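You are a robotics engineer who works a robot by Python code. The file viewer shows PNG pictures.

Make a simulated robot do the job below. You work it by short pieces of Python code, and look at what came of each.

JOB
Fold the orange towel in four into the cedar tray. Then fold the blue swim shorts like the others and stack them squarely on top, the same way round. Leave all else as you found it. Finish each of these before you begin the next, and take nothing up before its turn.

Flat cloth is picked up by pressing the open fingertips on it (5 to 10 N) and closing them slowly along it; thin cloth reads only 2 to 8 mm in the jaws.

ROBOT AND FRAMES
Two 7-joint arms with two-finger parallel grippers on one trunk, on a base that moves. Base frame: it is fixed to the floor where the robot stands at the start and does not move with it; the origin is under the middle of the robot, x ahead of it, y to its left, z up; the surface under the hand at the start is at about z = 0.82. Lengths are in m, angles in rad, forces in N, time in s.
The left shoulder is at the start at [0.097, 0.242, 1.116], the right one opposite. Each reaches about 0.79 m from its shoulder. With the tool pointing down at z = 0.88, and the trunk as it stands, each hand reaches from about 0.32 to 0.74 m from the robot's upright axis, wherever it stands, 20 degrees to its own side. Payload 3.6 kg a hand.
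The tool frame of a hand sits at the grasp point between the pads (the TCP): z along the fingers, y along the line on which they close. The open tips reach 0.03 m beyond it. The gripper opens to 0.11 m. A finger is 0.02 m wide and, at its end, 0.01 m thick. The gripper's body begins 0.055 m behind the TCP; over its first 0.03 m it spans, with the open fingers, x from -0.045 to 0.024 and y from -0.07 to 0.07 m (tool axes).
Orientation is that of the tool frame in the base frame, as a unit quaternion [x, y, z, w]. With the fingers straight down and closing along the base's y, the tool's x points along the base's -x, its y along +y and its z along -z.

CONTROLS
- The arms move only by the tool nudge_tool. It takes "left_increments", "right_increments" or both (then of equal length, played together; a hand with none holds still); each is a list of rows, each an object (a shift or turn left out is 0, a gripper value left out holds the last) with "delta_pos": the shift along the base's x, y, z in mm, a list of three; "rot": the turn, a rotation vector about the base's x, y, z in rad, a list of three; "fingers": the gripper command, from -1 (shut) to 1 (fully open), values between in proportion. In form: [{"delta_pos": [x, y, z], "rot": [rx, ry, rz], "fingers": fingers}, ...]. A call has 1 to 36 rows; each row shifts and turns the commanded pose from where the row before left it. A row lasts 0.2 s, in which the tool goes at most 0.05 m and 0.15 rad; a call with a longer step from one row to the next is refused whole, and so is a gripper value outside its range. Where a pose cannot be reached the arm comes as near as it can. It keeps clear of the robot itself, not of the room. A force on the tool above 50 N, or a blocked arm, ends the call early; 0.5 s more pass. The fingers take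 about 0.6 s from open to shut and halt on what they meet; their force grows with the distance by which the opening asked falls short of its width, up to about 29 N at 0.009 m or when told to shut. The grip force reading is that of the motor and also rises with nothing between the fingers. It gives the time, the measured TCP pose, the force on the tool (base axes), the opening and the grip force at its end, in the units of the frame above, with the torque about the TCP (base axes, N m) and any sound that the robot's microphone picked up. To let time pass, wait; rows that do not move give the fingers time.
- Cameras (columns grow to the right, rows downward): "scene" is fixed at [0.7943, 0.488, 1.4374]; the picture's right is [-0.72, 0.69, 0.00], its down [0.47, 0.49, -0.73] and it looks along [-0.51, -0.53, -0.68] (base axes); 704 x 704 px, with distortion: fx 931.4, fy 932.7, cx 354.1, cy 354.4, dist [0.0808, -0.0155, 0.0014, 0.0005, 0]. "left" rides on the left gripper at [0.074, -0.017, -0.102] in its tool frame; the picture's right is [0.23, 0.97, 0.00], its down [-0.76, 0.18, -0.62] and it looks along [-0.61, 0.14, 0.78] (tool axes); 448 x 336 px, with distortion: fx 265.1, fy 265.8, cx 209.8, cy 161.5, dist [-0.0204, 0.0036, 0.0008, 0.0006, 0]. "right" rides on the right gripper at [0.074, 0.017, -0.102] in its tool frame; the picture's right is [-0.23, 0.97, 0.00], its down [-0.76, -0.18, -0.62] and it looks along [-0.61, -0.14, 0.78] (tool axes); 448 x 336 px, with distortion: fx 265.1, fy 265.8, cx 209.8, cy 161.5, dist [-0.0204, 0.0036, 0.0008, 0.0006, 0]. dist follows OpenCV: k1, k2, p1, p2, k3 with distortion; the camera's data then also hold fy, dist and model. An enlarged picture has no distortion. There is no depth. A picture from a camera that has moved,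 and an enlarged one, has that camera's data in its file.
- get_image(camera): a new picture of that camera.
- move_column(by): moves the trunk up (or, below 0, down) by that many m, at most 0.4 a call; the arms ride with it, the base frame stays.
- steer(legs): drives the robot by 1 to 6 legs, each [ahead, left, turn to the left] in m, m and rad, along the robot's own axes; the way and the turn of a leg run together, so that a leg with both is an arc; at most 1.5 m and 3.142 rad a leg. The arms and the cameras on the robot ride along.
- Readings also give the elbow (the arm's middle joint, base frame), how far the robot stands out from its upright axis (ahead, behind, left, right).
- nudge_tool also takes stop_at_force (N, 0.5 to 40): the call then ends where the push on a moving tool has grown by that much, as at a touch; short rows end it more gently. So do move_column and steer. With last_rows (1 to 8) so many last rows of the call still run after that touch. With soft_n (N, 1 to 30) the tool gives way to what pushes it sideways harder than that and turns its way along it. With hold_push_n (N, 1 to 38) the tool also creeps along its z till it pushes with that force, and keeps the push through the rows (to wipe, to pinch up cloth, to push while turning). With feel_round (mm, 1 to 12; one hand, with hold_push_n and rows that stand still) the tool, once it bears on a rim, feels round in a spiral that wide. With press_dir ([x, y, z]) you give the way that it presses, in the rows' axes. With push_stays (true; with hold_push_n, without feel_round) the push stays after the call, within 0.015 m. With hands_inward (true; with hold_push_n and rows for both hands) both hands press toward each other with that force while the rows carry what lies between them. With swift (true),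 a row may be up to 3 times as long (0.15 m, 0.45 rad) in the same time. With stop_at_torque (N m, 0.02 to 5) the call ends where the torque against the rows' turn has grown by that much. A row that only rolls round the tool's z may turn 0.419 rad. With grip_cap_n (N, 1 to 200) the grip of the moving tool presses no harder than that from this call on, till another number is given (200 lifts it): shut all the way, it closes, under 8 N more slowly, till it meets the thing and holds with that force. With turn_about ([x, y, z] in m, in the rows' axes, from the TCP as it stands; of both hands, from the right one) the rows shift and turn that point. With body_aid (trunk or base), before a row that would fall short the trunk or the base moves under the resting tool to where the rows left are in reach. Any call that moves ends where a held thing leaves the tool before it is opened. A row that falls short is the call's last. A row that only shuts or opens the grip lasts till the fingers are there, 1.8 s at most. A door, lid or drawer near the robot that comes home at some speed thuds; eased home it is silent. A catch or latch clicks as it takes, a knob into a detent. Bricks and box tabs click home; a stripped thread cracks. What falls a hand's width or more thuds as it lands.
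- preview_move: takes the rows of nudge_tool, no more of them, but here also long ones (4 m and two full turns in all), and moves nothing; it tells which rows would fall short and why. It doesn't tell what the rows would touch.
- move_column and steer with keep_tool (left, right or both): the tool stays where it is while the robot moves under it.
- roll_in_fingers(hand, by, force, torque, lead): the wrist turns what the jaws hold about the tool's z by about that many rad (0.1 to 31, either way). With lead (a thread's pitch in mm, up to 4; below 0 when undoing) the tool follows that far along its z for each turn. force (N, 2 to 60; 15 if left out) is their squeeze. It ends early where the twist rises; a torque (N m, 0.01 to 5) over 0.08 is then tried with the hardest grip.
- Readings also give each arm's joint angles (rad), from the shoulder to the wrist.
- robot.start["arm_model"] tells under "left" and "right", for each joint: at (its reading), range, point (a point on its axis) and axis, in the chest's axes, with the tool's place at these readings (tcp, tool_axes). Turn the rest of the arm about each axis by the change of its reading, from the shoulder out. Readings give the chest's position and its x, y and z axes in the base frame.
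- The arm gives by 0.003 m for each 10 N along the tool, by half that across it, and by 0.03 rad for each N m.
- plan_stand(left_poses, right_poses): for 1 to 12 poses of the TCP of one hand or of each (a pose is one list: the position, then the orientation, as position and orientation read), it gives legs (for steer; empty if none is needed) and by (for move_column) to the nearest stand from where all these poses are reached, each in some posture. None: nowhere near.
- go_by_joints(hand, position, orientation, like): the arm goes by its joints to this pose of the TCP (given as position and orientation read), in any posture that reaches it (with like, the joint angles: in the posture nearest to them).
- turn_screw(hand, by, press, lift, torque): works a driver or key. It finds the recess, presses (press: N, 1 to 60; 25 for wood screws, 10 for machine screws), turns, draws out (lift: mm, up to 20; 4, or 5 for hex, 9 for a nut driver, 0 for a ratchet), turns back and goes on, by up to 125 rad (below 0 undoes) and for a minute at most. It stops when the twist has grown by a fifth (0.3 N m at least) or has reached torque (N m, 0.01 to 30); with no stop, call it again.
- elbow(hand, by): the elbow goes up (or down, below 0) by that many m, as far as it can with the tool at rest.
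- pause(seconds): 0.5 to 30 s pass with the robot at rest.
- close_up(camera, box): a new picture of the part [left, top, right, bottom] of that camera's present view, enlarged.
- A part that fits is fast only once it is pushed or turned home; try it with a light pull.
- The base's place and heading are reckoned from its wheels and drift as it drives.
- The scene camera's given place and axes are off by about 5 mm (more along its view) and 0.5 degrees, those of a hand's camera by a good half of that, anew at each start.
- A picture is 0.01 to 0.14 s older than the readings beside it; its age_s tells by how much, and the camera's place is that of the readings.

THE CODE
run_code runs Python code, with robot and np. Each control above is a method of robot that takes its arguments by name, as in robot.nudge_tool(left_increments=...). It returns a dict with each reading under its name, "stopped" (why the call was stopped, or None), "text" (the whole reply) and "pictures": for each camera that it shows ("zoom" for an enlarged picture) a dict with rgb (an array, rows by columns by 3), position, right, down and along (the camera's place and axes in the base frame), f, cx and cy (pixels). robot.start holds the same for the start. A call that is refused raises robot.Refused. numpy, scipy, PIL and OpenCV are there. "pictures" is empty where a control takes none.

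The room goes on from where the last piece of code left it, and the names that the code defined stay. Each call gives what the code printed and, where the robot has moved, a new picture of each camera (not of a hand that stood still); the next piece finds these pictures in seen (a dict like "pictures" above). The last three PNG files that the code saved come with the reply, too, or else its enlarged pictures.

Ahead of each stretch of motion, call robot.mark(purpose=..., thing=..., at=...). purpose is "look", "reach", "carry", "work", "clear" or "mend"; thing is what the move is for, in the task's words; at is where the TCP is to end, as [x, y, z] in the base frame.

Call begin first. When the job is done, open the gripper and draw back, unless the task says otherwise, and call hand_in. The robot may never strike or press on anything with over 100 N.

Request:
begin()

```text
The code runs in /workdir/runs/start0.
time_s: 0.0
left_position: [0.4783, 0.3277, 0.9956]
left_orientation: [0.0, 1.0, 0.002, -0.003]
left_force: [0.0, 0.0, 0.0]
left_moment: [0.0, 0.0, 0.0]
left_gripper_width: 0.11
left_grip_force: 0.1
left_joint angles: [1.71, 1.096, -1.248, 1.895, 2.47, -2.311, 1.648]
left_elbow: [0.264, 0.507, 1.1131]
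right_position: [0.4558, -0.0937, 1.0835]
right_orientation: [0.003, 1.0, -0.004, 0.002]
right_force: [0.0, 0.0, 0.0]
right_moment: [0.0, 0.0, 0.0]
right_gripper_width: 0.11
right_grip_force: 0.1
right_joint angles: [2.332, 0.482, -1.731, 1.801, -1.7, 1.909, -2.473]
right_elbow: [0.347, -0.3608, 1.2632]
trunk travel left (down, up): [-0.233, 0.53]
robot x, y, heading: [-0.0003, 0.0037, -0.0]
stands out: [0.53, 0.27, 0.58, 0.42]
chest position: [0.0777, 0.0002, 1.1198]
chest axes: [[0.9767, 0.0, -0.2144], [0.0, 1.0, -0.0001], [0.2144, 0.0001, 0.9767]]
at 0 s; pictures: scene, right, left
```

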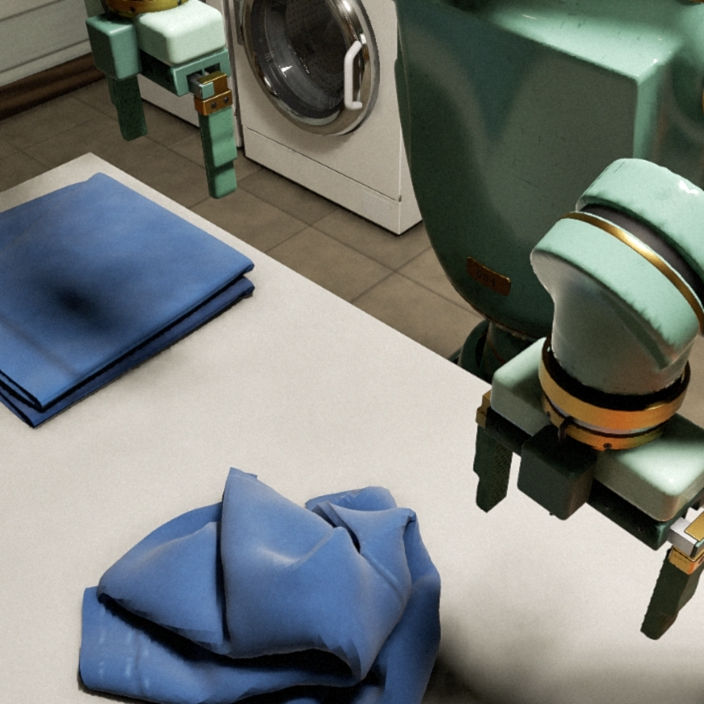

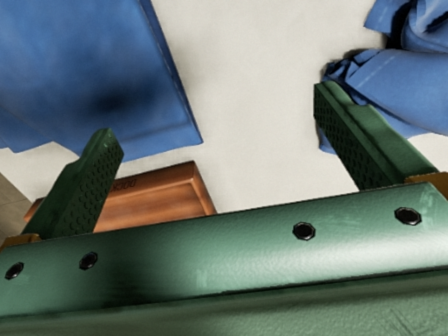

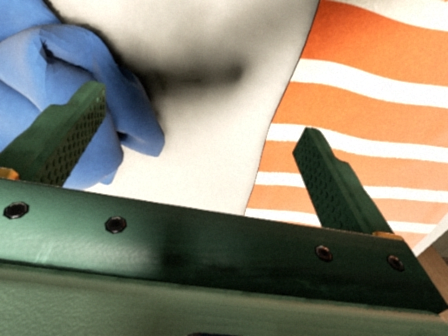

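```python
import numpy as np, cv2
from PIL import Image
print(robot.start.keys())
for k,v in robot.start['pictures'].items():
    print(k,{a:(b if a!='rgb' else b.shape) for a,b in v.items()})
print(robot.start['arm_model'])
print([m for m in dir(robot) if not m.startswith('_')])
for k,v in robot.start['pictures'].items():
    im=Image.fromarray(v['rgb'])
    if k!='scene': im=im.resize((im.width*2,im.height*2),Image.LANCZOS)
    im.save(f'{k}0.png')
```

```text
dict_keys(['stopped', 'text', 'time_s', 'left_position', 'left_orientation', 'left_force', 'left_moment', 'left_gripper_width', 'left_grip_force', 'left_joint angles', 'left_elbow', 'right_position', 'right_orientation', 'right_force', 'right_moment', 'right_gripper_width', 'right_grip_force', 'right_joint angles', 'right_elbow', 'trunk travel left (down, up)', 'robot x, y, heading', 'stands out', 'chest position', 'chest axes', 'pictures', 'arm_model'])
scene {'position': array([0.7943, 0.488 , 1.4374]), 'right': array([-0.7249,  0.6888,  0.    ]), 'down': array([ 0.4684,  0.493 , -0.7331]), 'along': array([-0.505 , -0.5315, -0.6801]), 'f': 931.4, 'cx': 354.1, 'cy': 354.4, 'fy': 932.7, 'dist': array([ 0.0808, -0.0155,  0.0014,  0.0005,  0.    ]), 'model': 'radial', 'age_s': 0.079, 'rgb': (704, 704, 3)}
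right {'position': array([ 0.3817, -0.0752,  1.1853]), 'right': array([ 0.232 ,  0.9728, -0.0047]), 'down': array([ 0.7592, -0.1779,  0.626 ]), 'along': array([ 0.6081, -0.1488, -0.7798]), 'f': 265.1, 'cx': 209.8, 'cy': 161.5, 'fy': 265.8, 'dist': array([-0.0204,  0.0036,  0.0008,  0.0006,  0.    ]), 'model': 'radial', 'age_s': 0.028, 'rgb': (336, 448, 3)}
left {'position': array([0.4044, 0.3094, 1.098 ]), 'right': array([-0.2279,  0.9737,  0.0059]), 'down': array([0.765 , 0.1752, 0.6198]), 'along': array([ 0.6025,  0.1457, -0.7847]), 'f': 265.1, 'cx': 209.8, 'cy': 161.5, 'fy': 265.8, 'dist': array([-0.0204,  0.0036,  0.0008,  0.0006,  0.    ]), 'model': 'radial', 'age_s': 0.015, 'rgb': (336, 448, 3)}
{'left': {'at': [1.7113, 1.09659, -1.24861, 1.89578, 2.46947, -2.31012, 1.64846], 'range': [[-1.15192, 2.96706], [-0.40143, 2.56563], [-2.56563, 2.56563], [0.03491, 2.51327], [-2.86234, 2.86234], [-2.86234, 2.86234], [-3.00197, 3.00197]], 'point': [[0.0193, 0.1736, 0.0002], [0.0193, 0.2416, 0.0002], [0.0616, 0.3249, 0.0062], [0.1834, 0.5065, 0.0329], [0.259, 0.4631, 0.0745], [0.3775, 0.327, 0.1507], [0.3891, 0.3272, 0.0969]], 'axis': [[0.0, -1.0, -0.0001], [-0.1406, -0.0001, 0.9901], [-0.4521, -0.8897, -0.0643], [0.4124, -0.1445, -0.8995], [-0.6051, 0.6946, -0.389], [-0.9493, 0.0654, 0.3076], [-0.2103, -0.0029, 0.9776]], 'slides': [False, False, False, False, False, False, False], 'tcp': [0.4175, 0.3276, -0.0351], 'tool_axes': [[-0.9776, -0.0004, -0.2103], [-0.001, 1.0, 0.0028], [0.2103, 0.0029, -0.9776]]}, 'right': {'at': [2.33263, 0.48189, -1.73206, 1.80135, -1.70065, 1.90904, -2.47331], 'range': [[-1.15192, 2.96706], [-0.40143, 2.56563], [-2.56563, 2.56563], [0.03491, 2.51327], [-2.86234, 2.86234], [-2.86234, 2.86234], [-3.00197, 3.00197]], 'point': [[0.0193, -0.1738, 0.0001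], [0.0193, -0.2418, 0.0001], [0.0793, -0.2852, 0.0574], [0.2321, -0.3609, 0.1969], [0.2794, -0.28, 0.2206], [0.3349, -0.0925, 0.2314], [0.3469, -0.0929, 0.1777]], 'axis': [[0.0, -1.0, -0.0001], [0.6906, 0.0001, -0.7232], [0.6409, -0.4635, 0.6119], [-0.6279, 0.1422, 0.7652], [0.2835, 0.9574, 0.0547], [-0.4102, 0.6787, -0.6092], [0.2178, -0.0074, -0.976]], 'slides': [False, False, False, False, False, False, False], 'tcp': [0.3763, -0.0939, 0.0459], 'tool_axes': [[-0.976, 0.0051, -0.2178], [0.0065, 1.0, -0.0061], [0.2178, -0.0074, -0.976]]}}
['Refused', 'start']
at 0 s; pictures: scene0.png, right0.png, left0.png
```

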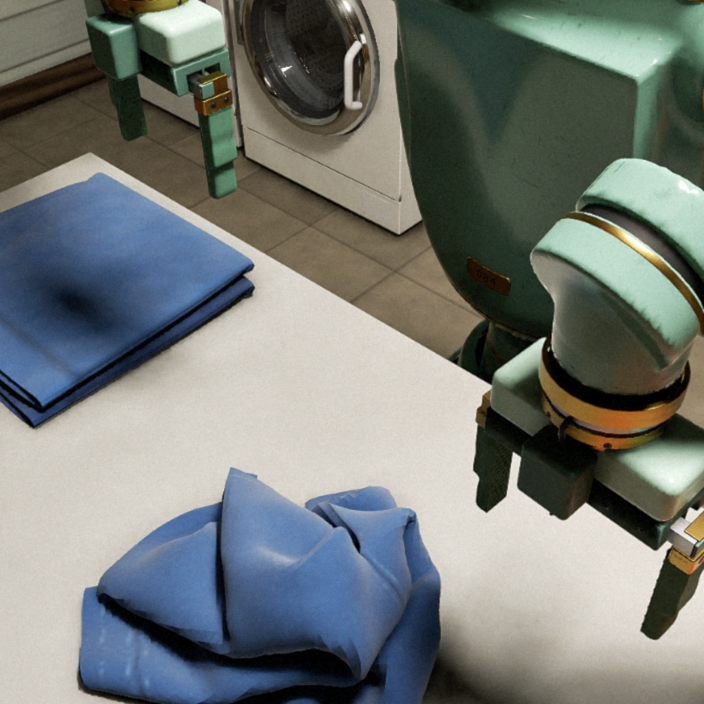

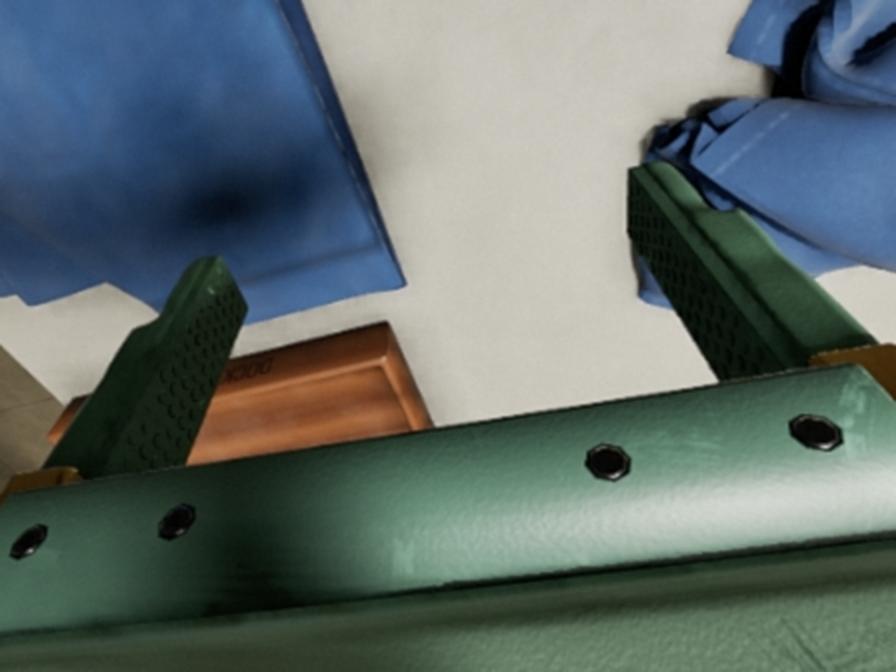

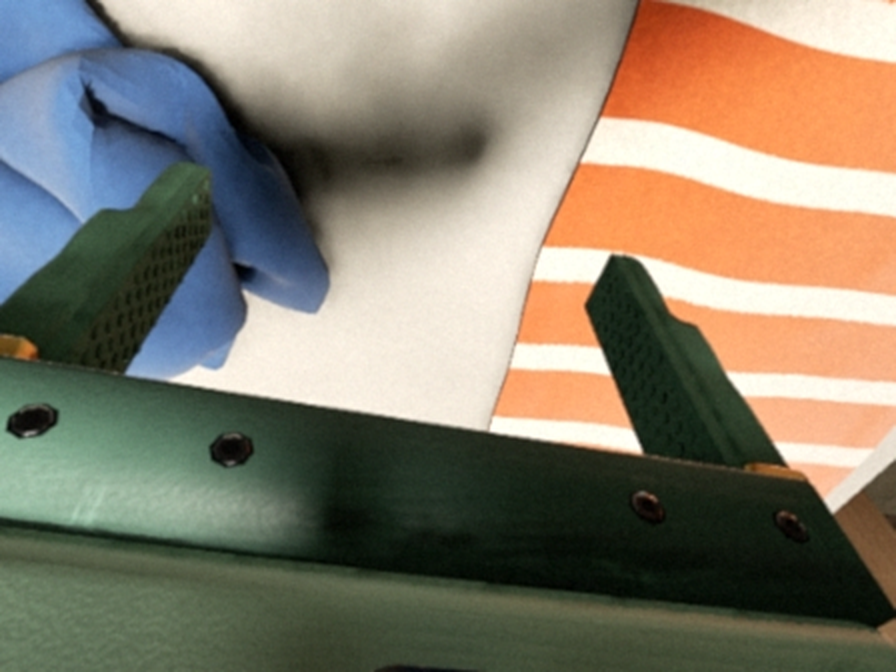

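```python
from scipy.spatial.transform import Rotation as Rot
def Kof(p): return np.array([[p['f'],0,p['cx']],[0,p.get('fy',p['f']),p['cy']],[0,0,1.]])
def Rof(p): return np.array([p['right'],p['down'],p['along']],float)
def proj(p,P):
    P=np.atleast_2d(np.array(P,float)); c=(P-p['position'])@Rof(p).T
    z=c[:,2]; x=c[:,0]/z; y=c[:,1]/z
    d=p.get('dist'); 
    r2=x*x+y*y
    if d is not None:
        k1,k2,p1,p2,k3=d
        rad=1+k1*r2+k2*r2**2+k3*r2**3
        x,y=x*rad+2*p1*x*y+p2*(r2+2*x*x), y*rad+p1*(r2+2*y*y)+2*p2*x*y
    uv=np.stack([p['f']*x+p['cx'],p.get('fy',p['f'])*y+p['cy']],1)
    uv[(z<=0.01)|(r2>2.0)]=-1e4
    return uv
def ray(p,uv):
    uv=np.array(uv,float).reshape(-1,1,2)
    d=p.get('dist'); d=np.zeros(5) if d is None else np.array(d,float)
    n=cv2.undistortPoints(uv,Kof(p),d).reshape(-1,2)
    v=np.c_[n,np.ones(len(n))]@Rof(p)
    return v/np.linalg.norm(v,axis=1,keepdims=True)
def hit(p,uv,z=0.82):
    v=ray(p,uv); t=(z-p['position'][2])/v[:,2]
    return p['position']+v*t[:,None]
def tri(obs):
    A=np.zeros((3,3));b=np.zeros(3)
    for p,uv in obs:
        v=ray(p,uv)[0];M=np.eye(3)-np.outer(v,v);A+=M;b+=M@p['position']
    X=np.linalg.solve(A,b)
    return X,[float(np.linalg.norm(np.cross(X-p['position'],ray(p,uv)[0]))) for p,uv in obs]
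def handmask(p):
    im=p['rgb'].astype(int)
    r,g,b=im[...,0],im[...,1],im[...,2]
    return None
def ortho(p,xr=(0.2,1.1),yr=(-0.7,1.0),z=0.82,res=0.0015):
    xs=np.arange(xr[1],xr[0],-res); ys=np.arange(yr[1],yr[0],-res)
    X,Y=np.meshgrid(xs,ys,indexing='ij')
    uv=proj(p,np.c_[X.ravel(),Y.ravel(),np.full(X.size,z)]).reshape(X.shape+(2,)).astype(np.float32)
    im=cv2.remap(p['rgb'],uv[...,0],uv[...,1],cv2.INTER_CUBIC,borderValue=(0,0,0))
    h,w=p['rgb'].shape[:2]
    m=(uv[...,0]>=0)&(uv[...,0]<w-1)&(uv[...,1]>=0)&(uv[...,1]<h-1)
    return im,m
def grid(im,xr,yr,res,step=0.1):
    im=im.copy(); ov=im.copy()
    for x in np.arange(np.ceil(xr[0]/step)*step,xr[1],step):
        r=int(round((xr[1]-x)/res)); cv2.line(ov,(0,r),(im.shape[1],r),(255,255,0),1); cv2.putText(im,f'{x:.2f}',(2,r-2),0,0.4,(255,0,0),1);cv2.putText(ov,f'{x:.2f}',(2,r-2),0,0.4,(255,0,0),1)
    for y in np.arange(np.ceil(yr[0]/step)*step,yr[1],step):
        c=int(round((yr[1]-y)/res)); cv2.line(ov,(c,0),(c,im.shape[0]),(255,255,0),1); cv2.putText(im,f'{y:.2f}',(c+2,12),0,0.4,(255,0,0),1);cv2.putText(ov,f'{y:.2f}',(c+2,12),0,0.4,(255,0,0),1)
    return cv2.addWeighted(im,0.65,ov,0.35,0)
def gripmask(p):
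    # the gripper body in a hand camera
    im=cv2.GaussianBlur(p['rgb'],(5,5),0).astype(int)
    r,g,b=im[...,0],im[...,1],im[...,2]
    m=((g>r+3)&(g>b+1))
    return m
def mosaic(ps,xr=(0.2,1.1),yr=(-0.7,1.0),z=0.82,res=0.0015,name='map.png',step=0.1):
    out=None
    for p in ps:
        im,m=ortho(p,xr,yr,z,res)
        if p['rgb'].shape[1]==448:
            q=dict(p); mk=gripmask(p).astype(np.uint8)*255
            mk=cv2.morphologyEx(mk,cv2.MORPH_OPEN,np.ones((3,3)))
            H,W=mk.shape; yy,xx=np.mgrid[:H,:W]
            # body of the hand
            a=(yy>(182+ (xx)*0.135)) if p.get('cam')=='left' else (yy>(248-(xx)*0.155)) if p.get('cam')=='right' else np.zeros((H,W),bool)
            mk[a]=255
            q['rgb']=np.dstack([mk]*3); mm,_=ortho(q,xr,yr,z,res); m&=mm[...,0]<50
        if out is None: out=np.zeros_like(im)
        out[m]=im[m]
    g=grid(out,xr,yr,res,step)
    Image.fromarray(g).save(name); return out
def tag(d):
    for k in d: d[k]['cam']=k
    return d
S0=tag(robot.start['pictures'])
mosaic([S0['right'],S0['left'],S0['scene']]);
mosaic([S0['scene'],S0['right'],S0['left']],name='map2.png');
```

```text
at 0 s; pictures: map.png, map2.png
```

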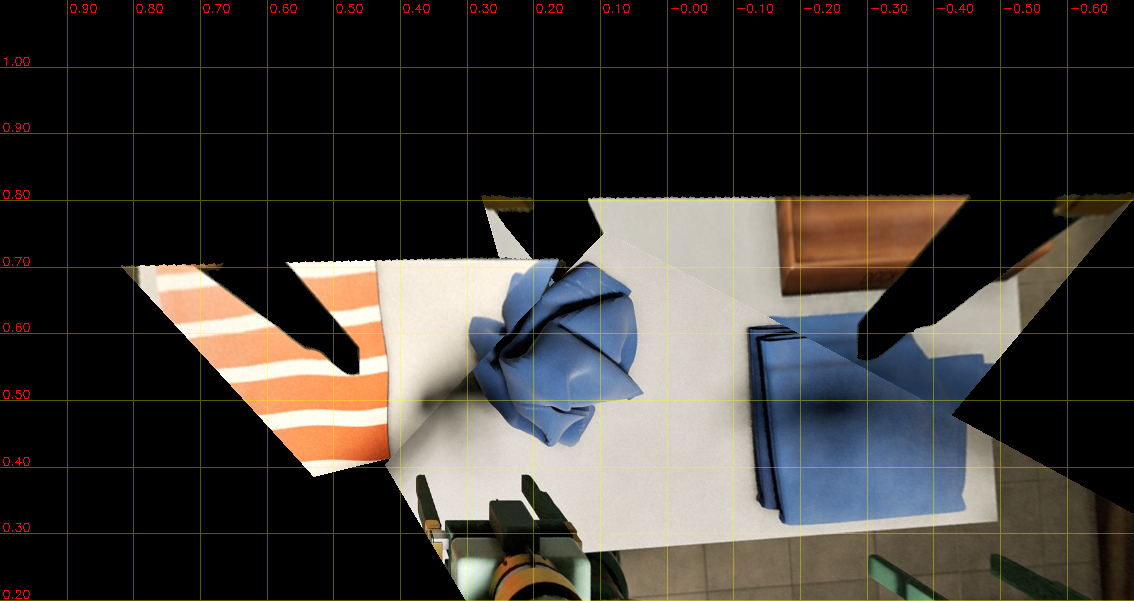

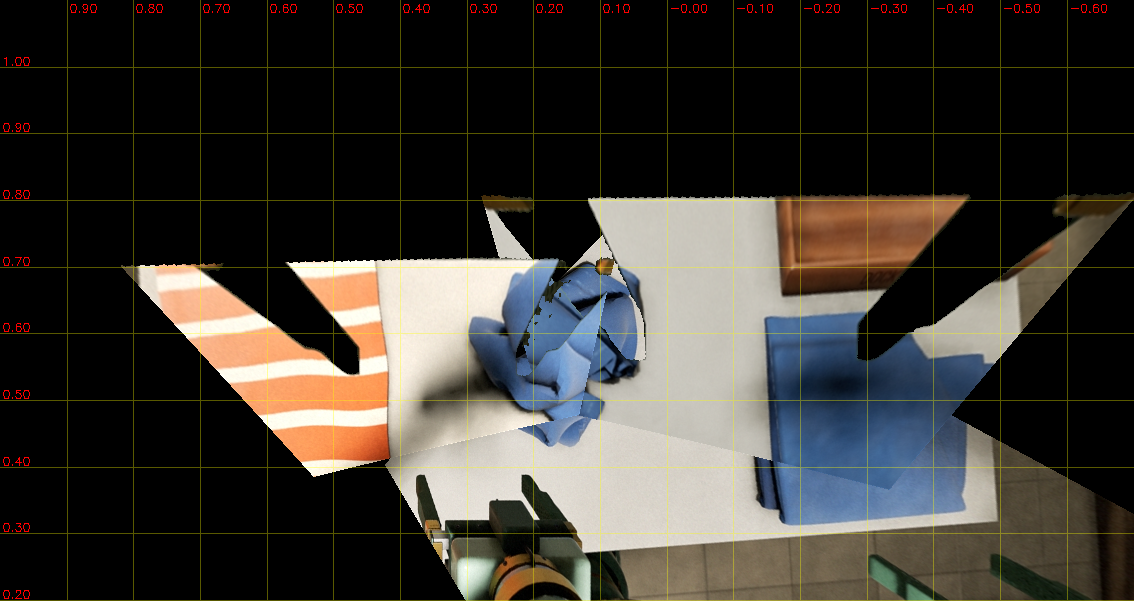

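```python
a=robot.close_up(camera='scene',box=[0,150,290,440]); Z1=a['pictures']['zoom']; Image.fromarray(Z1['rgb']).save('z1.png'); print({k:v for k,v in Z1.items() if k!='rgb'},Z1['rgb'].shape)
a=robot.close_up(camera='scene',box=[60,330,460,704]); Z2=a['pictures']['zoom']; Image.fromarray(Z2['rgb']).save('z2.png')
a=robot.close_up(camera='right',box=[0,0,260,250]); Z3=a['pictures']['zoom']; Image.fromarray(Z3['rgb']).save('z3.png')
print(a['text'])
```

```text
{'position': array([0.7943, 0.488 , 1.4374]), 'right': array([-0.7249,  0.6888,  0.    ]), 'down': array([ 0.4684,  0.493 , -0.7331]), 'along': array([-0.505 , -0.5315, -0.6801]), 'f': 2270.6, 'cx': 856.9, 'cy': 495.9, 'age_s': 0.079} (704, 704, 3)
1.31 times; it has an f, cx and cy of its own
at 0 s; pictures: z1.png, z2.png, z3.png
```

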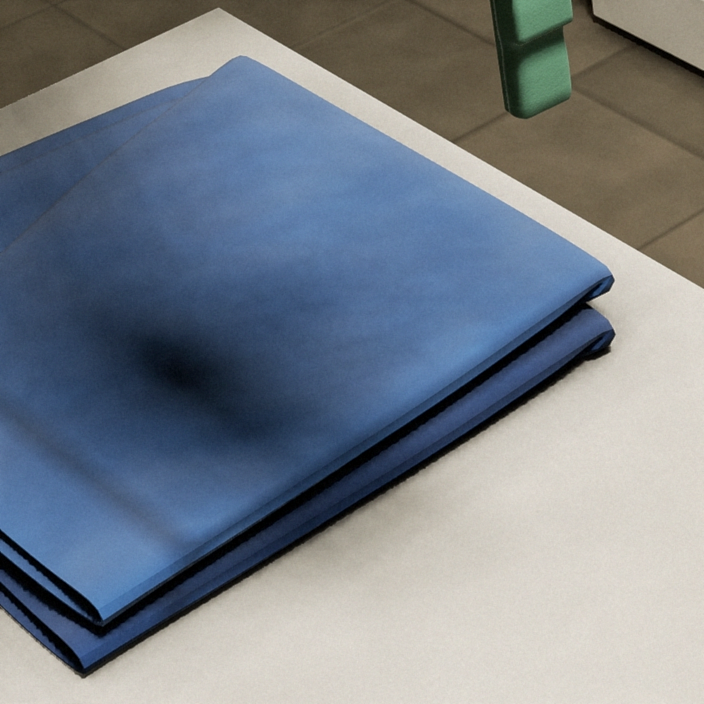

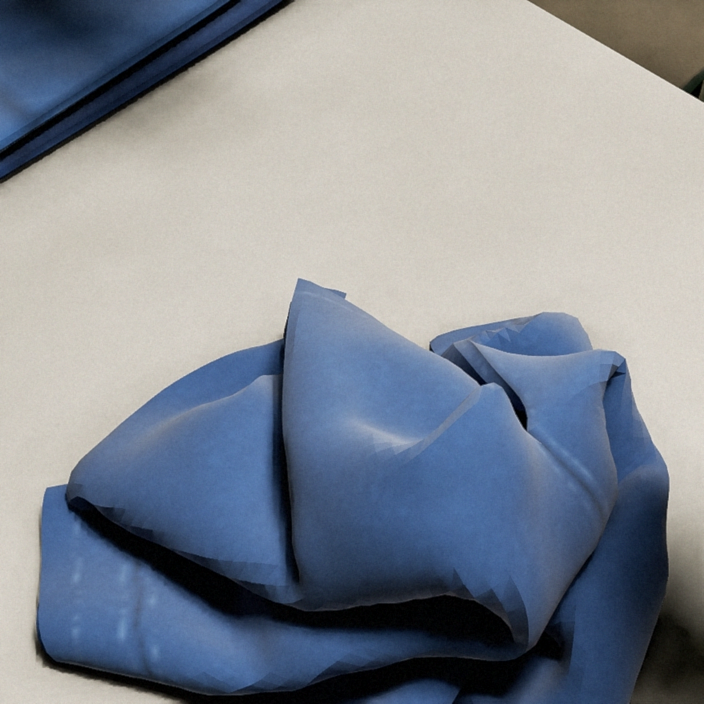

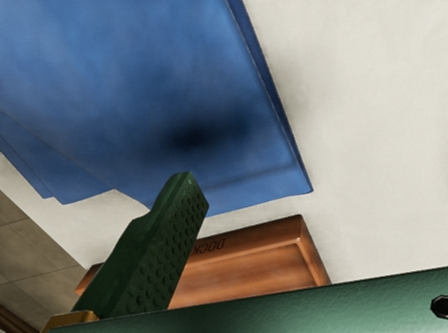

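```python
from scipy.interpolate import PchipInterpolator
from scipy.spatial.transform import Slerp
ST=dict(robot.start)
RD=Rot.from_quat([0,1,0,0])
def ori(yaw=0,pitch=0,roll=0):
    # yaw about base z; pitch>0 : fingertips point back to the robot (about the yawed y); roll about yawed x
    return Rot.from_euler('z',yaw)*Rot.from_euler('y',pitch)*Rot.from_euler('x',roll)*RD
def upd(r,show=True):
    for k,v in r.items():
        if k not in('pictures',): ST[k]=v
    if show:
        print('t',r.get('time_s'),'stopped:',r.get('stopped'))
        for h in('left','right'):
            if h+'_position' in r: print(' ',h,np.round(r[h+'_position'],4),'q',np.round(r[h+'_orientation'],3),'F',r[h+'_force'],'w',r[h+'_gripper_width'],'g',r[h+'_grip_force'])
    return r
def cur(h): return np.array(ST[h+'_position'],float),Rot.from_quat(ST[h+'_orientation'])
def path(h,wps,start=None):
    # wps: list of (pos,rot or None); returns a function of s in [0,1], the length and the angle
    p0,r0=start if start is not None else cur(h)
    P=[p0];R=[r0]
    for w in wps:
        P.append(np.array(w[0],float) if w[0] is not None else P[-1]); R.append(w[1] if len(w)>1 and w[1] is not None else R[-1])
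    P=np.array(P)
    return P,R
def mkrows(specs,v=0.04,w=0.12,n=None,ease=True,fing={},starts={}):
    # specs: {hand:[(pos,rot),...]} with equal numbers of waypoints
    D={h:path(h,s,starts.get(h)) for h,s in specs.items()}
    seg=None
    for h,(P,R) in D.items():
        d=np.linalg.norm(np.diff(P,axis=0),axis=1)/v
        a=np.array([(R[i+1]*R[i].inv()).magnitude() for i in range(len(R)-1)])/w
        s=np.maximum(np.maximum(d,a),1e-3); seg=s if seg is None else np.maximum(seg,s)
    T=np.r_[0,np.cumsum(seg)]
    N=n or max(1,int(np.ceil(T[-1]+(1.5 if ease and T[-1]>1 else 0))))
    while True:
        if ease and N>=4:
            wts=np.ones(N); wts[0]=wts[-1]=0.4; 
            if N>=7: wts[1]=wts[-2]=0.8
        else: wts=np.ones(N)
        t=np.r_[0,np.cumsum(wts)]; t=np.clip(t/t[-1]*T[-1],0,T[-1])
        out={};ok=True
        for h,(P,R) in D.items():
            pp=PchipInterpolator(T,P)(t) if len(P)>2 else P[0]+(P[1]-P[0])*(t/T[-1])[:,None]
            rr=Slerp(T,Rot.concatenate(R))(t)
            rows=[]
            for i in range(N):
                dp=(pp[i+1]-pp[i])*1000; dr=(rr[i+1]*rr[i].inv()).as_rotvec()
                if np.linalg.norm(dp)>49.5 or np.linalg.norm(dr)>0.148: ok=False
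                row={'delta_pos':[float(x) for x in dp],'rot':[float(x) for x in dr]}
                f=fing.get(h)
                if f is not None:
                    if isinstance(f,tuple):
                        if (i+1)/N>=f[1]: row['fingers']=float(f[0])
                    else: row['fingers']=float(f)
                rows.append(row)
            out[h+'_increments']=rows
        if ok: return out
        N+=1
def go(left=None,right=None,v=0.04,w=0.12,n=None,fl=None,fr=None,preview=False,show=True,ease=True,starts={},**kw):
    specs={}
    if left is not None: specs['left']=left
    if right is not None: specs['right']=right
    rows=mkrows(specs,v,w,n,ease,{'left':fl,'right':fr},starts)
    N=len(next(iter(rows.values())))
    if preview:
        r=robot.preview_move(**{k:x[:36] for k,x in rows.items()}); print(N,'rows;',r['text']); return r
    for i in range(0,N,36):
        r=robot.nudge_tool(**{k:x[i:i+36] for k,x in rows.items()},**kw); upd(r,show)
        if r['stopped']: print(r['text']); break
    return r
def fw(width): return width/0.11*2-1
go(left=[([0.40,0.55,1.32],ori(0,0.12))],right=[([0.45,-0.27,1.33],ori(0,0.15))],preview=True);
```

```text
12 rows; left hand would fall short: row 6, 7, 8, 9, 10, 11, 12 (row 6: joint 1, 5 at its end (1 is at the shoulder); short by 0.035 m and 0.017 rad; the last pose is in reach with the trunk moved by 0.1 m; with body_aid the robot looks for a place from which the rows are in reach)
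right hand would fall short: row 6, 7, 8, 9, 10, 11, 12 (row 6: joint 7 at its end (1 is at the shoulder); short by 0.003 m and 0.0 rad; the last pose is in reach with the trunk moved by 0.05 m; with body_aid the robot looks for a place from which the rows are in reach)
at 0 s; pictures: scene
```

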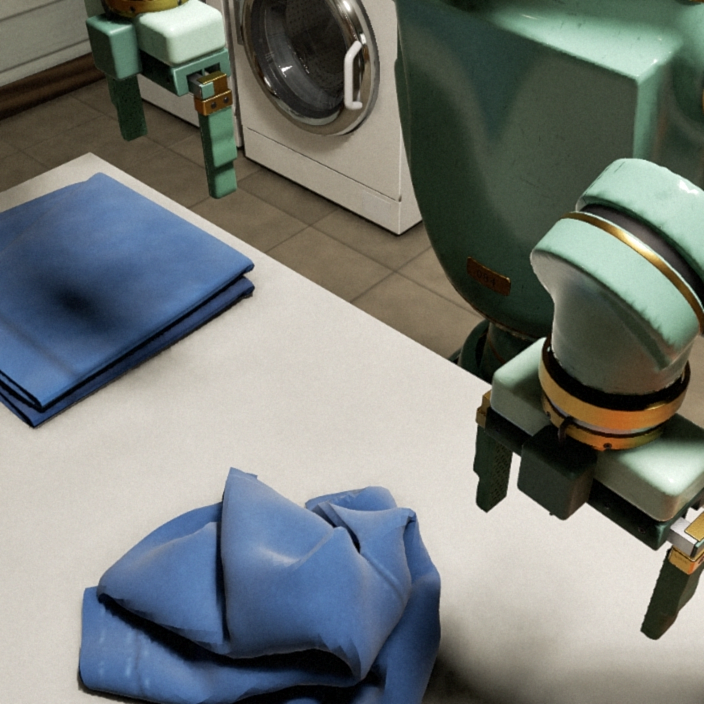

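```python
robot.mark(purpose='look',thing='orange towel and cedar tray',at=[0.478,0.328,1.245])
r=upd(robot.move_column(by=0.25)); print(r['text'])
def snap(cams=('left','right','scene')):
    return tag({c:robot.get_image(camera=c)['pictures'][c] for c in cams})
S1=snap()
mosaic([S1['right'],S1['left'],S1['scene']],xr=(0.2,1.2));
```

```text
t 3.7 stopped: None
  left [0.479  0.3276 1.2448] q [ 0.     1.     0.002 -0.001] F [0.2, 0.1, 0.0] w 0.11 g 0.0
  right [ 0.4563 -0.0936  1.3322] q [ 0.003  1.    -0.004  0.003] F [-0.1, 0.0, -0.2] w 0.11 g 0.0
time_s: 3.7
left_position: [0.479, 0.3276, 1.2448]
left_orientation: [0.0, 1.0, 0.002, -0.001]
left_force: [0.2, 0.1, 0.0]
left_moment: [-0.02, 0.02, 0.0]
left_gripper_width: 0.11
left_grip_force: 0.0
left_joint angles: [1.747, 0.953, -1.564, 1.606, 2.368, -2.093, 1.372]
left_elbow: [0.2348, 0.4791, 1.398]
right_position: [0.4563, -0.0936, 1.3322]
right_orientation: [0.003, 1.0, -0.004, 0.003]
right_force: [-0.1, 0.0, -0.2]
right_moment: [0.0, -0.01, 0.0]
right_gripper_width: 0.11
right_grip_force: 0.0
right_joint angles: [2.145, 0.384, -1.847, 1.531, -1.679, 1.88, -2.669]
right_elbow: [0.2931, -0.3329, 1.5171]
trunk travel left (down, up): [-0.483, 0.28]
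robot x, y, heading: [-0.0003, 0.0037, -0.0]
stands out: [0.53, 0.27, 0.54, 0.4]
chest position: [0.0133, 0.0001, 1.3696]
chest axes: [[0.9994, 0.0, -0.0344], [0.0, 1.0, -0.0001], [0.0344, 0.0001, 0.9994]]
at 4 s; pictures: scene, right, left, map.png
```

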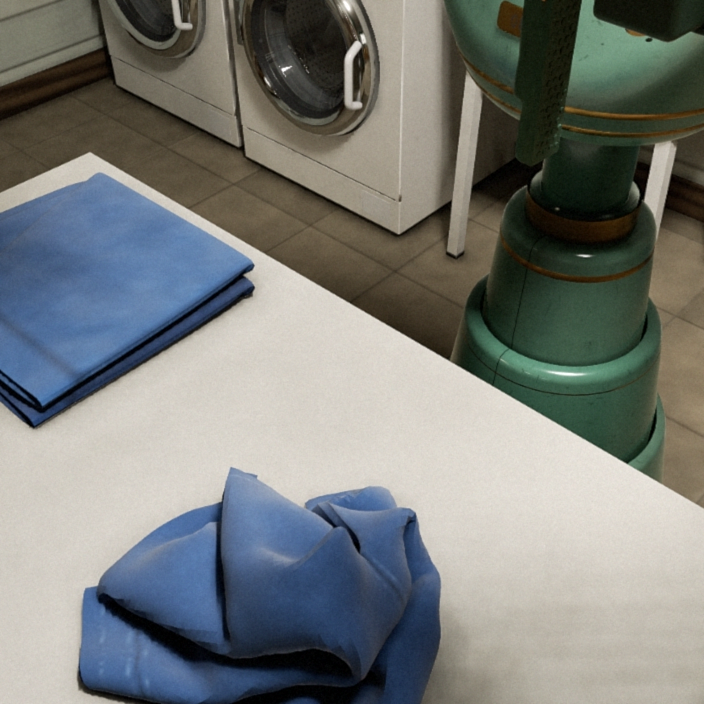

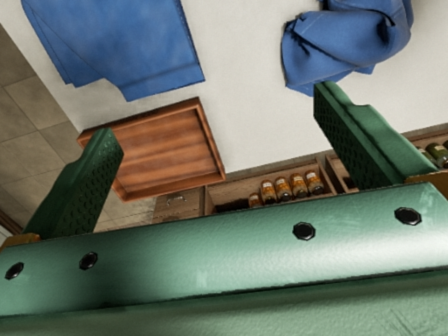

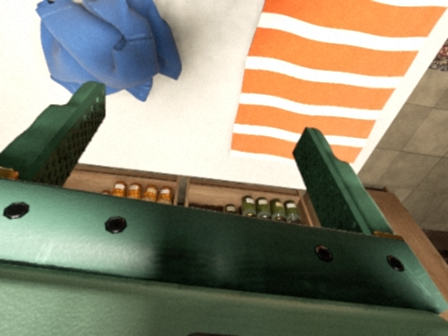

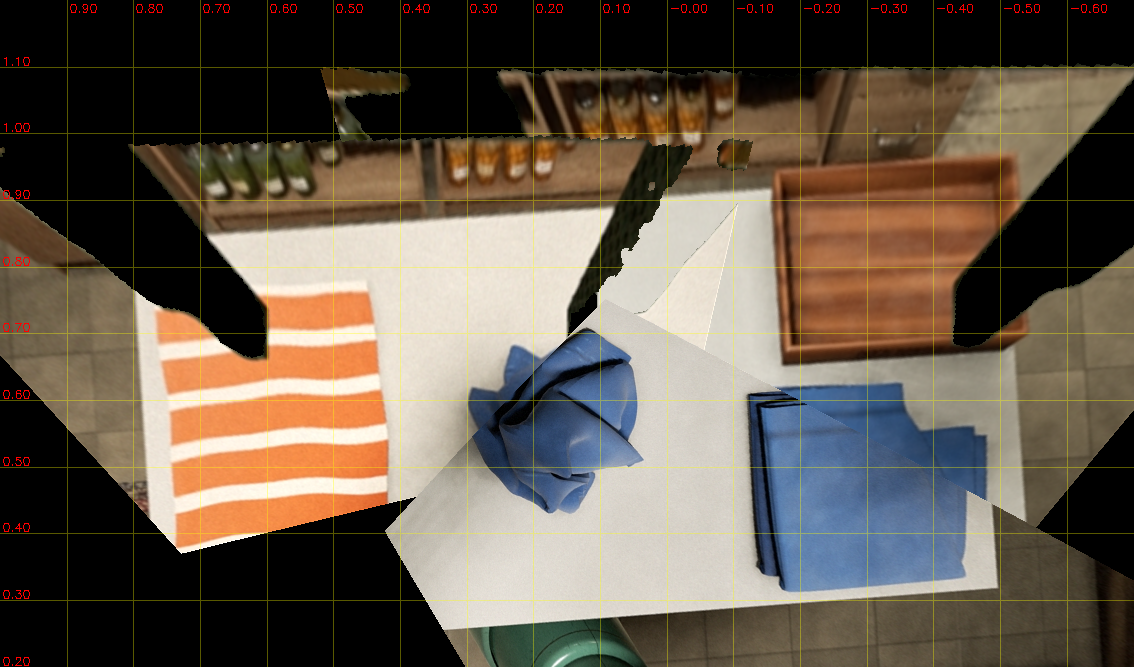

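```python
def zoom(cam,box,name=None,up=1):
    p=robot.close_up(camera=cam,box=[int(b) for b in box])['pictures']['zoom']
    if name:
        im=Image.fromarray(p['rgb']); 
        if up!=1: im=im.resize((im.width*up,im.height*up),Image.LANCZOS)
        im.save(name)
    return p
def tiles(cam,boxes): 
    return [zoom(cam,b) for b in boxes]
def zmosaic(ps,xr,yr,z=0.82,res=0.0007,name='map.png',step=0.05,gain=1.0):
    acc=None
    for p in ps:
        im,m=ortho(p,xr,yr,z,res)
        wgt=cv2.distanceTransform(m.astype(np.uint8),cv2.DIST_L2,3).astype(float)
        wgt=np.minimum(wgt,40)**2
        if acc is None: acc=np.zeros(im.shape);W=np.zeros(m.shape)
        acc+=im*wgt[...,None];W+=wgt
    out=np.clip(acc/np.maximum(W,1e-6)[...,None]*gain,0,255).astype(np.uint8)
    if name: Image.fromarray(grid(out,xr,yr,res,step) if step else out).save(name)
    return out
def alltiles(cam,x0=0,y0=0,x1=448,y1=240,w=128):
    h=w*3//4
    nx=max(1,int(np.ceil((x1-x0-w)/(w*0.85)))+1); ny=max(1,int(np.ceil((y1-y0-h)/(h*0.85)))+1)
    return [zoom(cam,[x,y,x+w,y+h]) for x in np.linspace(x0,max(x0,x1-w),nx) for y in np.linspace(y0,max(y0,y1-h),ny)]
TR1=alltiles('right',0,0,250,215)
TL1=alltiles('left',210,0,448,190)
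zmosaic(TR1,(0.4,1.0),(-0.6,-0.05),z=0.85,name='a.png');
zmosaic(TL1,(0.35,0.9),(0.35,0.85),name='b.png');
zoom('right',[10,0,220,125],'c.png',2);
```

```text
at 4 s; pictures: a.png, b.png, c.png
```

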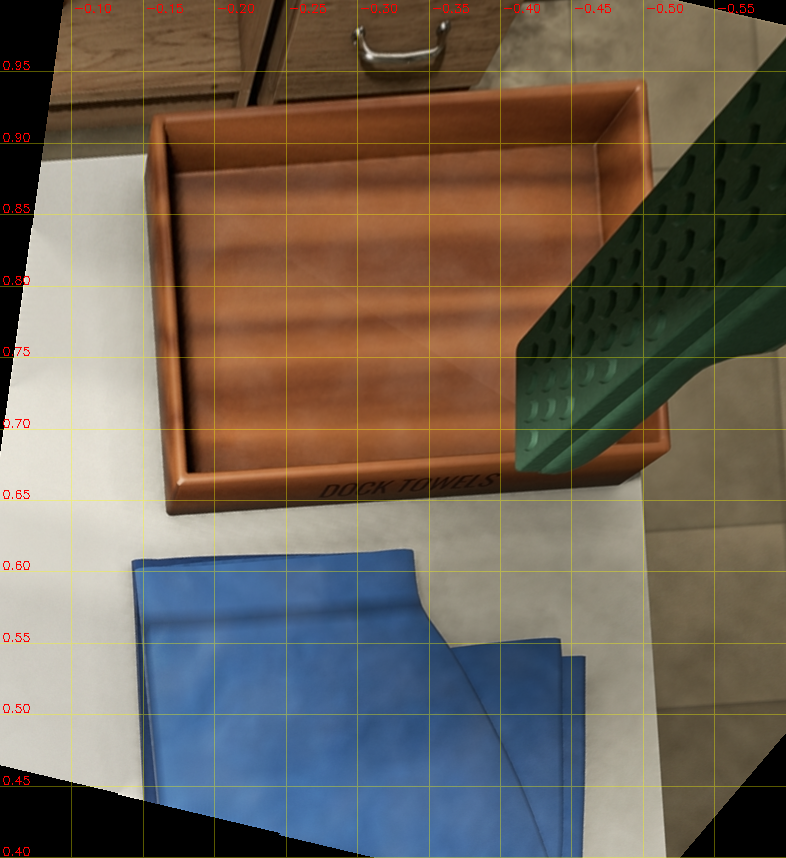

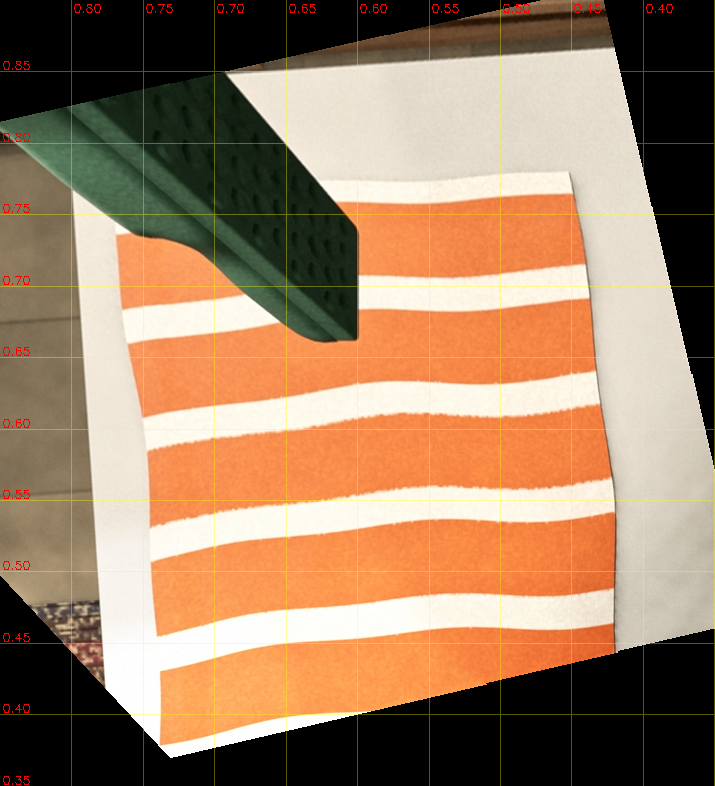

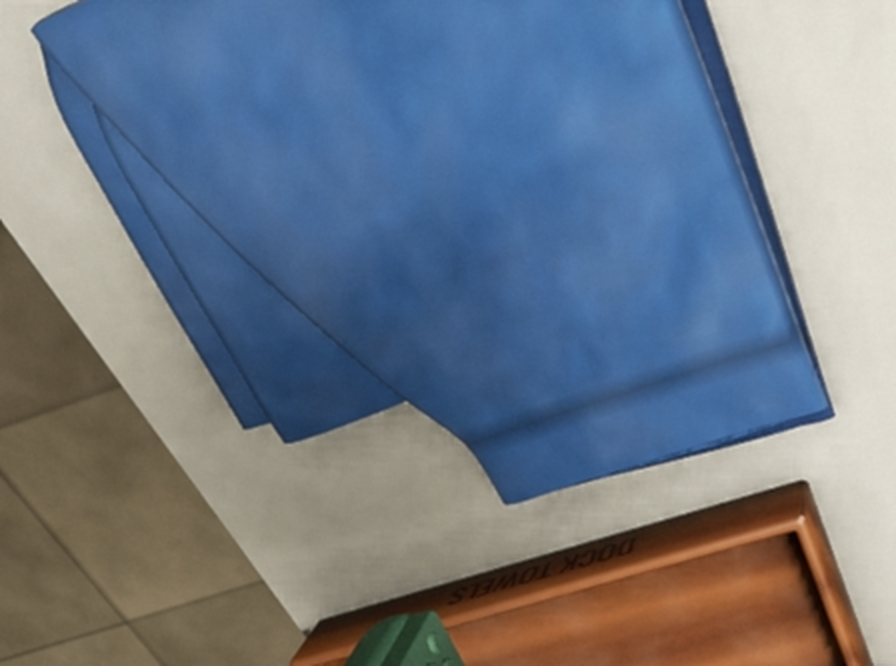

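```python
from scipy.optimize import least_squares
AM=robot.start['arm_model']
def rodr(a,t):
    K=np.array([[0,-a[2],a[1]],[a[2],0,-a[0]],[-a[1],a[0],0]]); return np.eye(3)+np.sin(t)*K+(1-np.cos(t))*K@K
MD={h:dict(at=np.array(AM[h]['at']),rng=np.array(AM[h]['range']),pt=np.array(AM[h]['point']),ax=np.array([np.array(a)/np.linalg.norm(a) for a in AM[h]['axis']]),tcp=np.array(AM[h]['tcp']),Rt=Rot.from_matrix(np.array(AM[h]['tool_axes']).T).as_matrix()) for h in('left','right')}
def fk(h,q,chest):
    m=MD[h];R=chest[1].copy();t=chest[0].copy();pts=[];axs=[]
    for i in range(7):
        pts.append(R@m['pt'][i]+t);axs.append(R@m['ax'][i])
        Ri=rodr(m['ax'][i],q[i]-m['at'][i]); t=t+R@(m['pt'][i]-Ri@m['pt'][i]); R=R@Ri
    return R@m['tcp']+t,R@m['Rt'],np.array(pts),np.array(axs)
def chest_now(): return np.array(ST['chest position'],float),np.array(ST['chest axes'],float).T
def chest_at(x,y,hd,z=1.12,pitch=None):
    if pitch is None: pitch=np.interp(z,[0.887,1.12,1.37],[0.45,0.216,0.034])
    Rz=Rot.from_euler('z',hd).as_matrix()
    return np.array([x,y,0])+Rz@np.array([0.001+0.358*np.sin(pitch),0,z]),Rz@Rot.from_euler('y',pitch).as_matrix()
def ik(h,p,R,chest,q0,it=60,marg=0.03):
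    m=MD[h];q=np.array(q0,float);lo=m['rng'][:,0]+marg;hi=m['rng'][:,1]-marg;Rm=R.as_matrix()
    for k in range(it):
        P,Rc,pts,axs=fk(h,q,chest)
        e=np.r_[p-P,0.25*Rot.from_matrix(Rm@Rc.T).as_rotvec()]
        if np.linalg.norm(e)<2e-4: break
        J=np.r_[np.cross(axs,P-pts).T,0.25*axs.T]
        w=np.ones(7)
        for _ in range(3):
            Jw=J*w; dq=w*(Jw.T@np.linalg.solve(Jw@Jw.T+1e-4*np.eye(6),e))
            bad=((q>=hi)&(dq>0))|((q<=lo)&(dq<0))
            if not bad.any(): break
            w[bad]=0
        s=min(1,0.3/np.abs(dq).max()); q=np.clip(q+s*dq,lo,hi)
    return q,np.linalg.norm(e[:3]),np.linalg.norm(e[3:])*4,pts[3]
def chain(h,poses,chest,q0=None,start=None,verbose=True):
    q=np.array(q0 if q0 is not None else ST[h+'_joint angles'],float)
    P,Rc,_,_=fk(h,q,chest); Rc=Rot.from_matrix(Rc)
    for p,R in poses:
        p=np.array(p,float); n=int(max(np.linalg.norm(p-P)/0.04,(R*Rc.inv()).magnitude()/0.15))+1; worst=0
        sl=Slerp([0,1],Rot.concatenate([Rc,R]))
        for s in np.linspace(0,1,n+1)[1:]:
            q,e,ea,el=ik(h,P+(p-P)*s,sl(s),chest,q); worst=max(worst,e)
        P,Rc=p,R
        if verbose: print(h,np.round(p,3),'err %.3f %.2f worst %.3f'%(e,ea,worst),np.round(q,2),'elbow',np.round(el,2))
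    return q
for h in('left','right'):
    P,R,pts,_=fk(h,ST[h+'_joint angles'],chest_now()); print(P,cur(h)[0],pts[3],ST[h+'_elbow'])
ch=chest_at(0,0,0)
for h,s in(('left',1),('right',-1)):
    chain(h,[([0.45,s*0.17,1.0],ori(0,0.3)),([0.52,s*0.14,0.85],ori(-s*np.pi/2)),([0.52,s*0.14,1.12],ori(-s*np.pi/2)),([0.66,s*0.14,1.1],ori(-s*np.pi/2)),([0.45,s*0.14,0.86],Rot.from_euler('y',-0.6)*ori(-s*np.pi/2))],ch,robot.start[h+'_joint angles'])
    chain(h,[([0.45,s*0.17,1.0],ori(0,0.3)),([0.52,s*0.14,0.85],ori(s*np.pi/2)),([0.52,s*0.14,1.12],ori(s*np.pi/2))],ch,robot.start[h+'_joint angles'])
```

```text
[0.47832766 0.32828278 1.24520284] [0.479  0.3276 1.2448] [0.23498073 0.47909306 1.39834781] [0.2348, 0.4791, 1.398]
[ 0.45526676 -0.09396331  1.33195452] [ 0.4563 -0.0936  1.3322] [ 0.29374977 -0.33255233  1.51650581] [0.2931, -0.3329, 1.5171]
left [0.45 0.17 1.  ] err 0.000 0.00 worst 0.000 [ 1.87  0.68 -1.47  1.79  2.79 -2.3   2.02] elbow [0.36 0.41 1.14]
left [0.52 0.14 0.85] err 0.000 0.00 worst 0.000 [ 1.04  0.35 -0.76  1.69  2.06 -2.76  0.5 ] elbow [0.33 0.33 0.93]
left [0.52 0.14 1.12] err 0.000 0.00 worst 0.000 [ 2.03  0.48 -1.29  1.51  2.83 -2.59  0.59] elbow [0.38 0.36 1.19]
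left [0.66 0.14 1.1 ] err 0.000 0.00 worst 0.000 [ 1.94 -0.02 -0.81  0.44  2.07 -2.7  -0.05] elbow [0.4  0.22 1.18]
left [0.45 0.14 0.86] err 0.000 0.00 worst 0.000 [ 0.66  0.46 -0.78  2.36  1.16 -2.45  0.31] elbow [0.24 0.36 0.86]
left [0.45 0.17 1.  ] err 0.000 0.00 worst 0.000 [ 1.87  0.68 -1.47  1.79  2.79 -2.3   2.02] elbow [0.36 0.41 1.14]
left [0.52 0.14 0.85] err 0.000 0.00 worst 0.000 [ 2.12  0.4  -2.29  1.69  2.17 -1.14  2.97] elbow [0.38 0.34 1.19]
left [0.52 0.14 1.12] err 0.002 0.01 worst 0.002 [ 2.59  0.42 -2.13  1.53  2.83 -1.76  2.97] elbow [0.31 0.35 1.32]
right [ 0.45 -0.17  1.  ] err 0.000 0.00 worst 0.000 [ 2.18  0.65 -1.88  1.79 -1.65  1.94 -2.71] elbow [ 0.34 -0.41  1.21]
right [ 0.52 -0.14  0.85] err 0.045 0.31 worst 0.045 [ 2.28  0.26 -2.54  2.03 -2.03  0.73 -2.97] elbow [ 0.38 -0.31  1.24]
right [ 0.52 -0.14  1.12] err 0.095 0.61 worst 0.095 [ 2.94  0.22 -2.54  2.23 -1.63  0.61 -2.97] elbow [ 0.24 -0.32  1.38]
right [ 0.66 -0.14  1.1 ] err 0.102 0.74 worst 0.116 [ 2.67  0.26 -2.54  1.9  -1.85  0.62 -2.97] elbow [ 0.31 -0.31  1.34]
right [ 0.45 -0.14  0.86] err 0.000 0.00 worst 0.087 [ 2.31  0.29 -2.54  2.36 -2.76  1.18 -2.66] elbow [ 0.37 -0.31  1.25]
right [ 0.45 -0.17  1.  ] err 0.000 0.00 worst 0.000 [ 2.18  0.65 -1.88  1.79 -1.65  1.94 -2.71] elbow [ 0.34 -0.41  1.21]
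right [ 0.52 -0.14  0.85] err 0.000 0.00 worst 0.000 [ 1.81  0.55 -1.85  1.69 -2.04  1.56 -0.89] elbow [ 0.38 -0.38  1.12]
right [ 0.52 -0.14  1.12] err 0.000 0.00 worst 0.000 [ 2.35  0.5  -1.77  1.51 -1.79  2.07 -1.28] elbow [ 0.34 -0.36  1.26]
at 4 s; pictures: none, as the robot has not moved
```

```python
# table frame from the near edge in the scene picture
E=hit(S1['scene'],[[91,152.5],[450,359.5],[703,504]]); print(E, np.arctan2(-(E[-1]-E[0])[0],(E[-1]-E[0])[1]))
robot.mark(purpose='reach',thing='orange towel',at=[0.52,0.72,0.85])
r=upd(robot.steer(legs=[[-0.036,0.543,0.076]])); print(r['robot x, y, heading'],r['stands out'])
def base(): return ST['robot x, y, heading']
def B(a,l,z):
    x,y,h=base(); return np.array([x+a*np.cos(h)-l*np.sin(h),y+a*np.sin(h)+l*np.cos(h),z])
hd=base()[2]
L=[(B(0.53,0.25,1.22),ori(hd-np.pi/2))];Rr=[(B(0.53,-0.12,1.22),ori(hd-np.pi/2))]
go(left=L,right=Rr,preview=True);
```

```text
[[ 0.31877325 -0.49269277  0.82      ]
 [ 0.27354409  0.07468235  0.82      ]
 [ 0.25222119  0.33360752  0.82      ]] 0.08036872477902975
t 7.7 stopped: None
  left [0.3937 0.9016 1.2459] q [-0.038  0.999  0.002  0.   ] F [-0.2, 0.2, 0.2] w 0.11 g 0.1
  right [0.4023 0.4794 1.3338] q [-0.035  0.999 -0.004  0.004] F [0.0, 0.1, -0.1] w 0.11 g 0.0
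[-0.0563, 0.5359, 0.078] [0.53, 0.27, 0.54, 0.4]
15 rows; every row is in reach
at 8 s; pictures: scene, right, left
```

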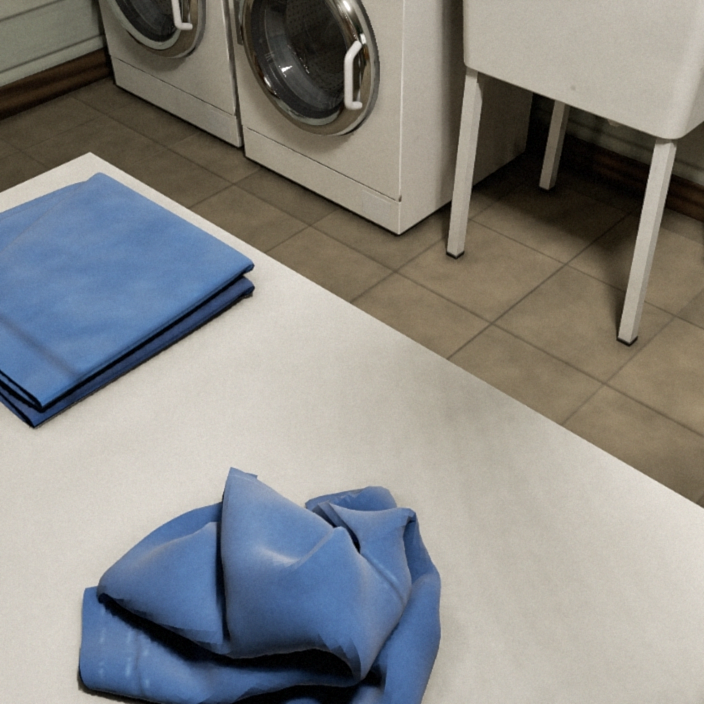

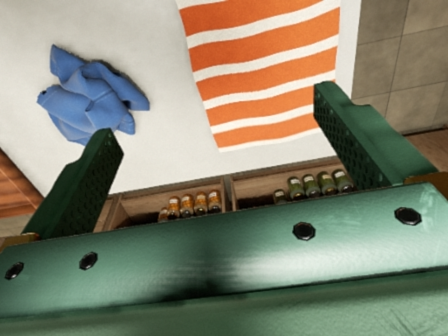

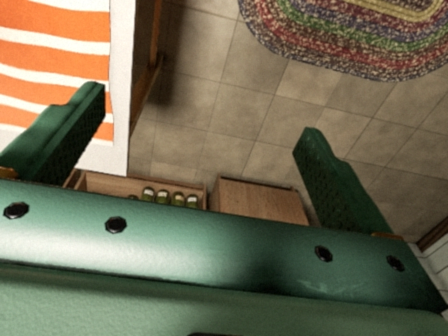

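```python
S2=snap()
zoom('left',[90,0,250,160],'c.png',2)
TR2=alltiles('right',20,0,380,175)
robot.mark(purpose='reach',thing='orange towel',at=[0.52,0.72,0.85])
go(left=L,right=Rr);
print(ST['left_joint angles'],ST['right_joint angles'],ST['left_elbow'],ST['right_elbow'])
S3=snap()
TL3=alltiles('left',0,0,448,200)
zmosaic(TL3,(0.2,0.85),(0.35,0.85),name='a.png');
zmosaic(TR2,(0.3,0.9),(0.0,0.85),name='b.png',res=0.001);
```

```text
t 11.8 stopped: None
  left [0.4525 0.8257 1.2205] q [ 0.679  0.734 -0.002 -0.002] F [-0.1, 0.0, -0.1] w 0.11 g 0.2
  right [0.4813 0.4575 1.22  ] q [ 0.68   0.734  0.    -0.001] F [-0.2, -0.1, -0.3] w 0.11 g 0.1
[1.503, 0.648, -1.264, 1.375, 2.255, -2.257, -0.052] [1.862, 0.353, -1.871, 1.281, -1.808, 1.738, -1.234] [0.207, 0.9671, 1.3509] [0.291, 0.2402, 1.4381]
at 12 s; pictures: scene, right, left, c.png, a.png, b.png
```

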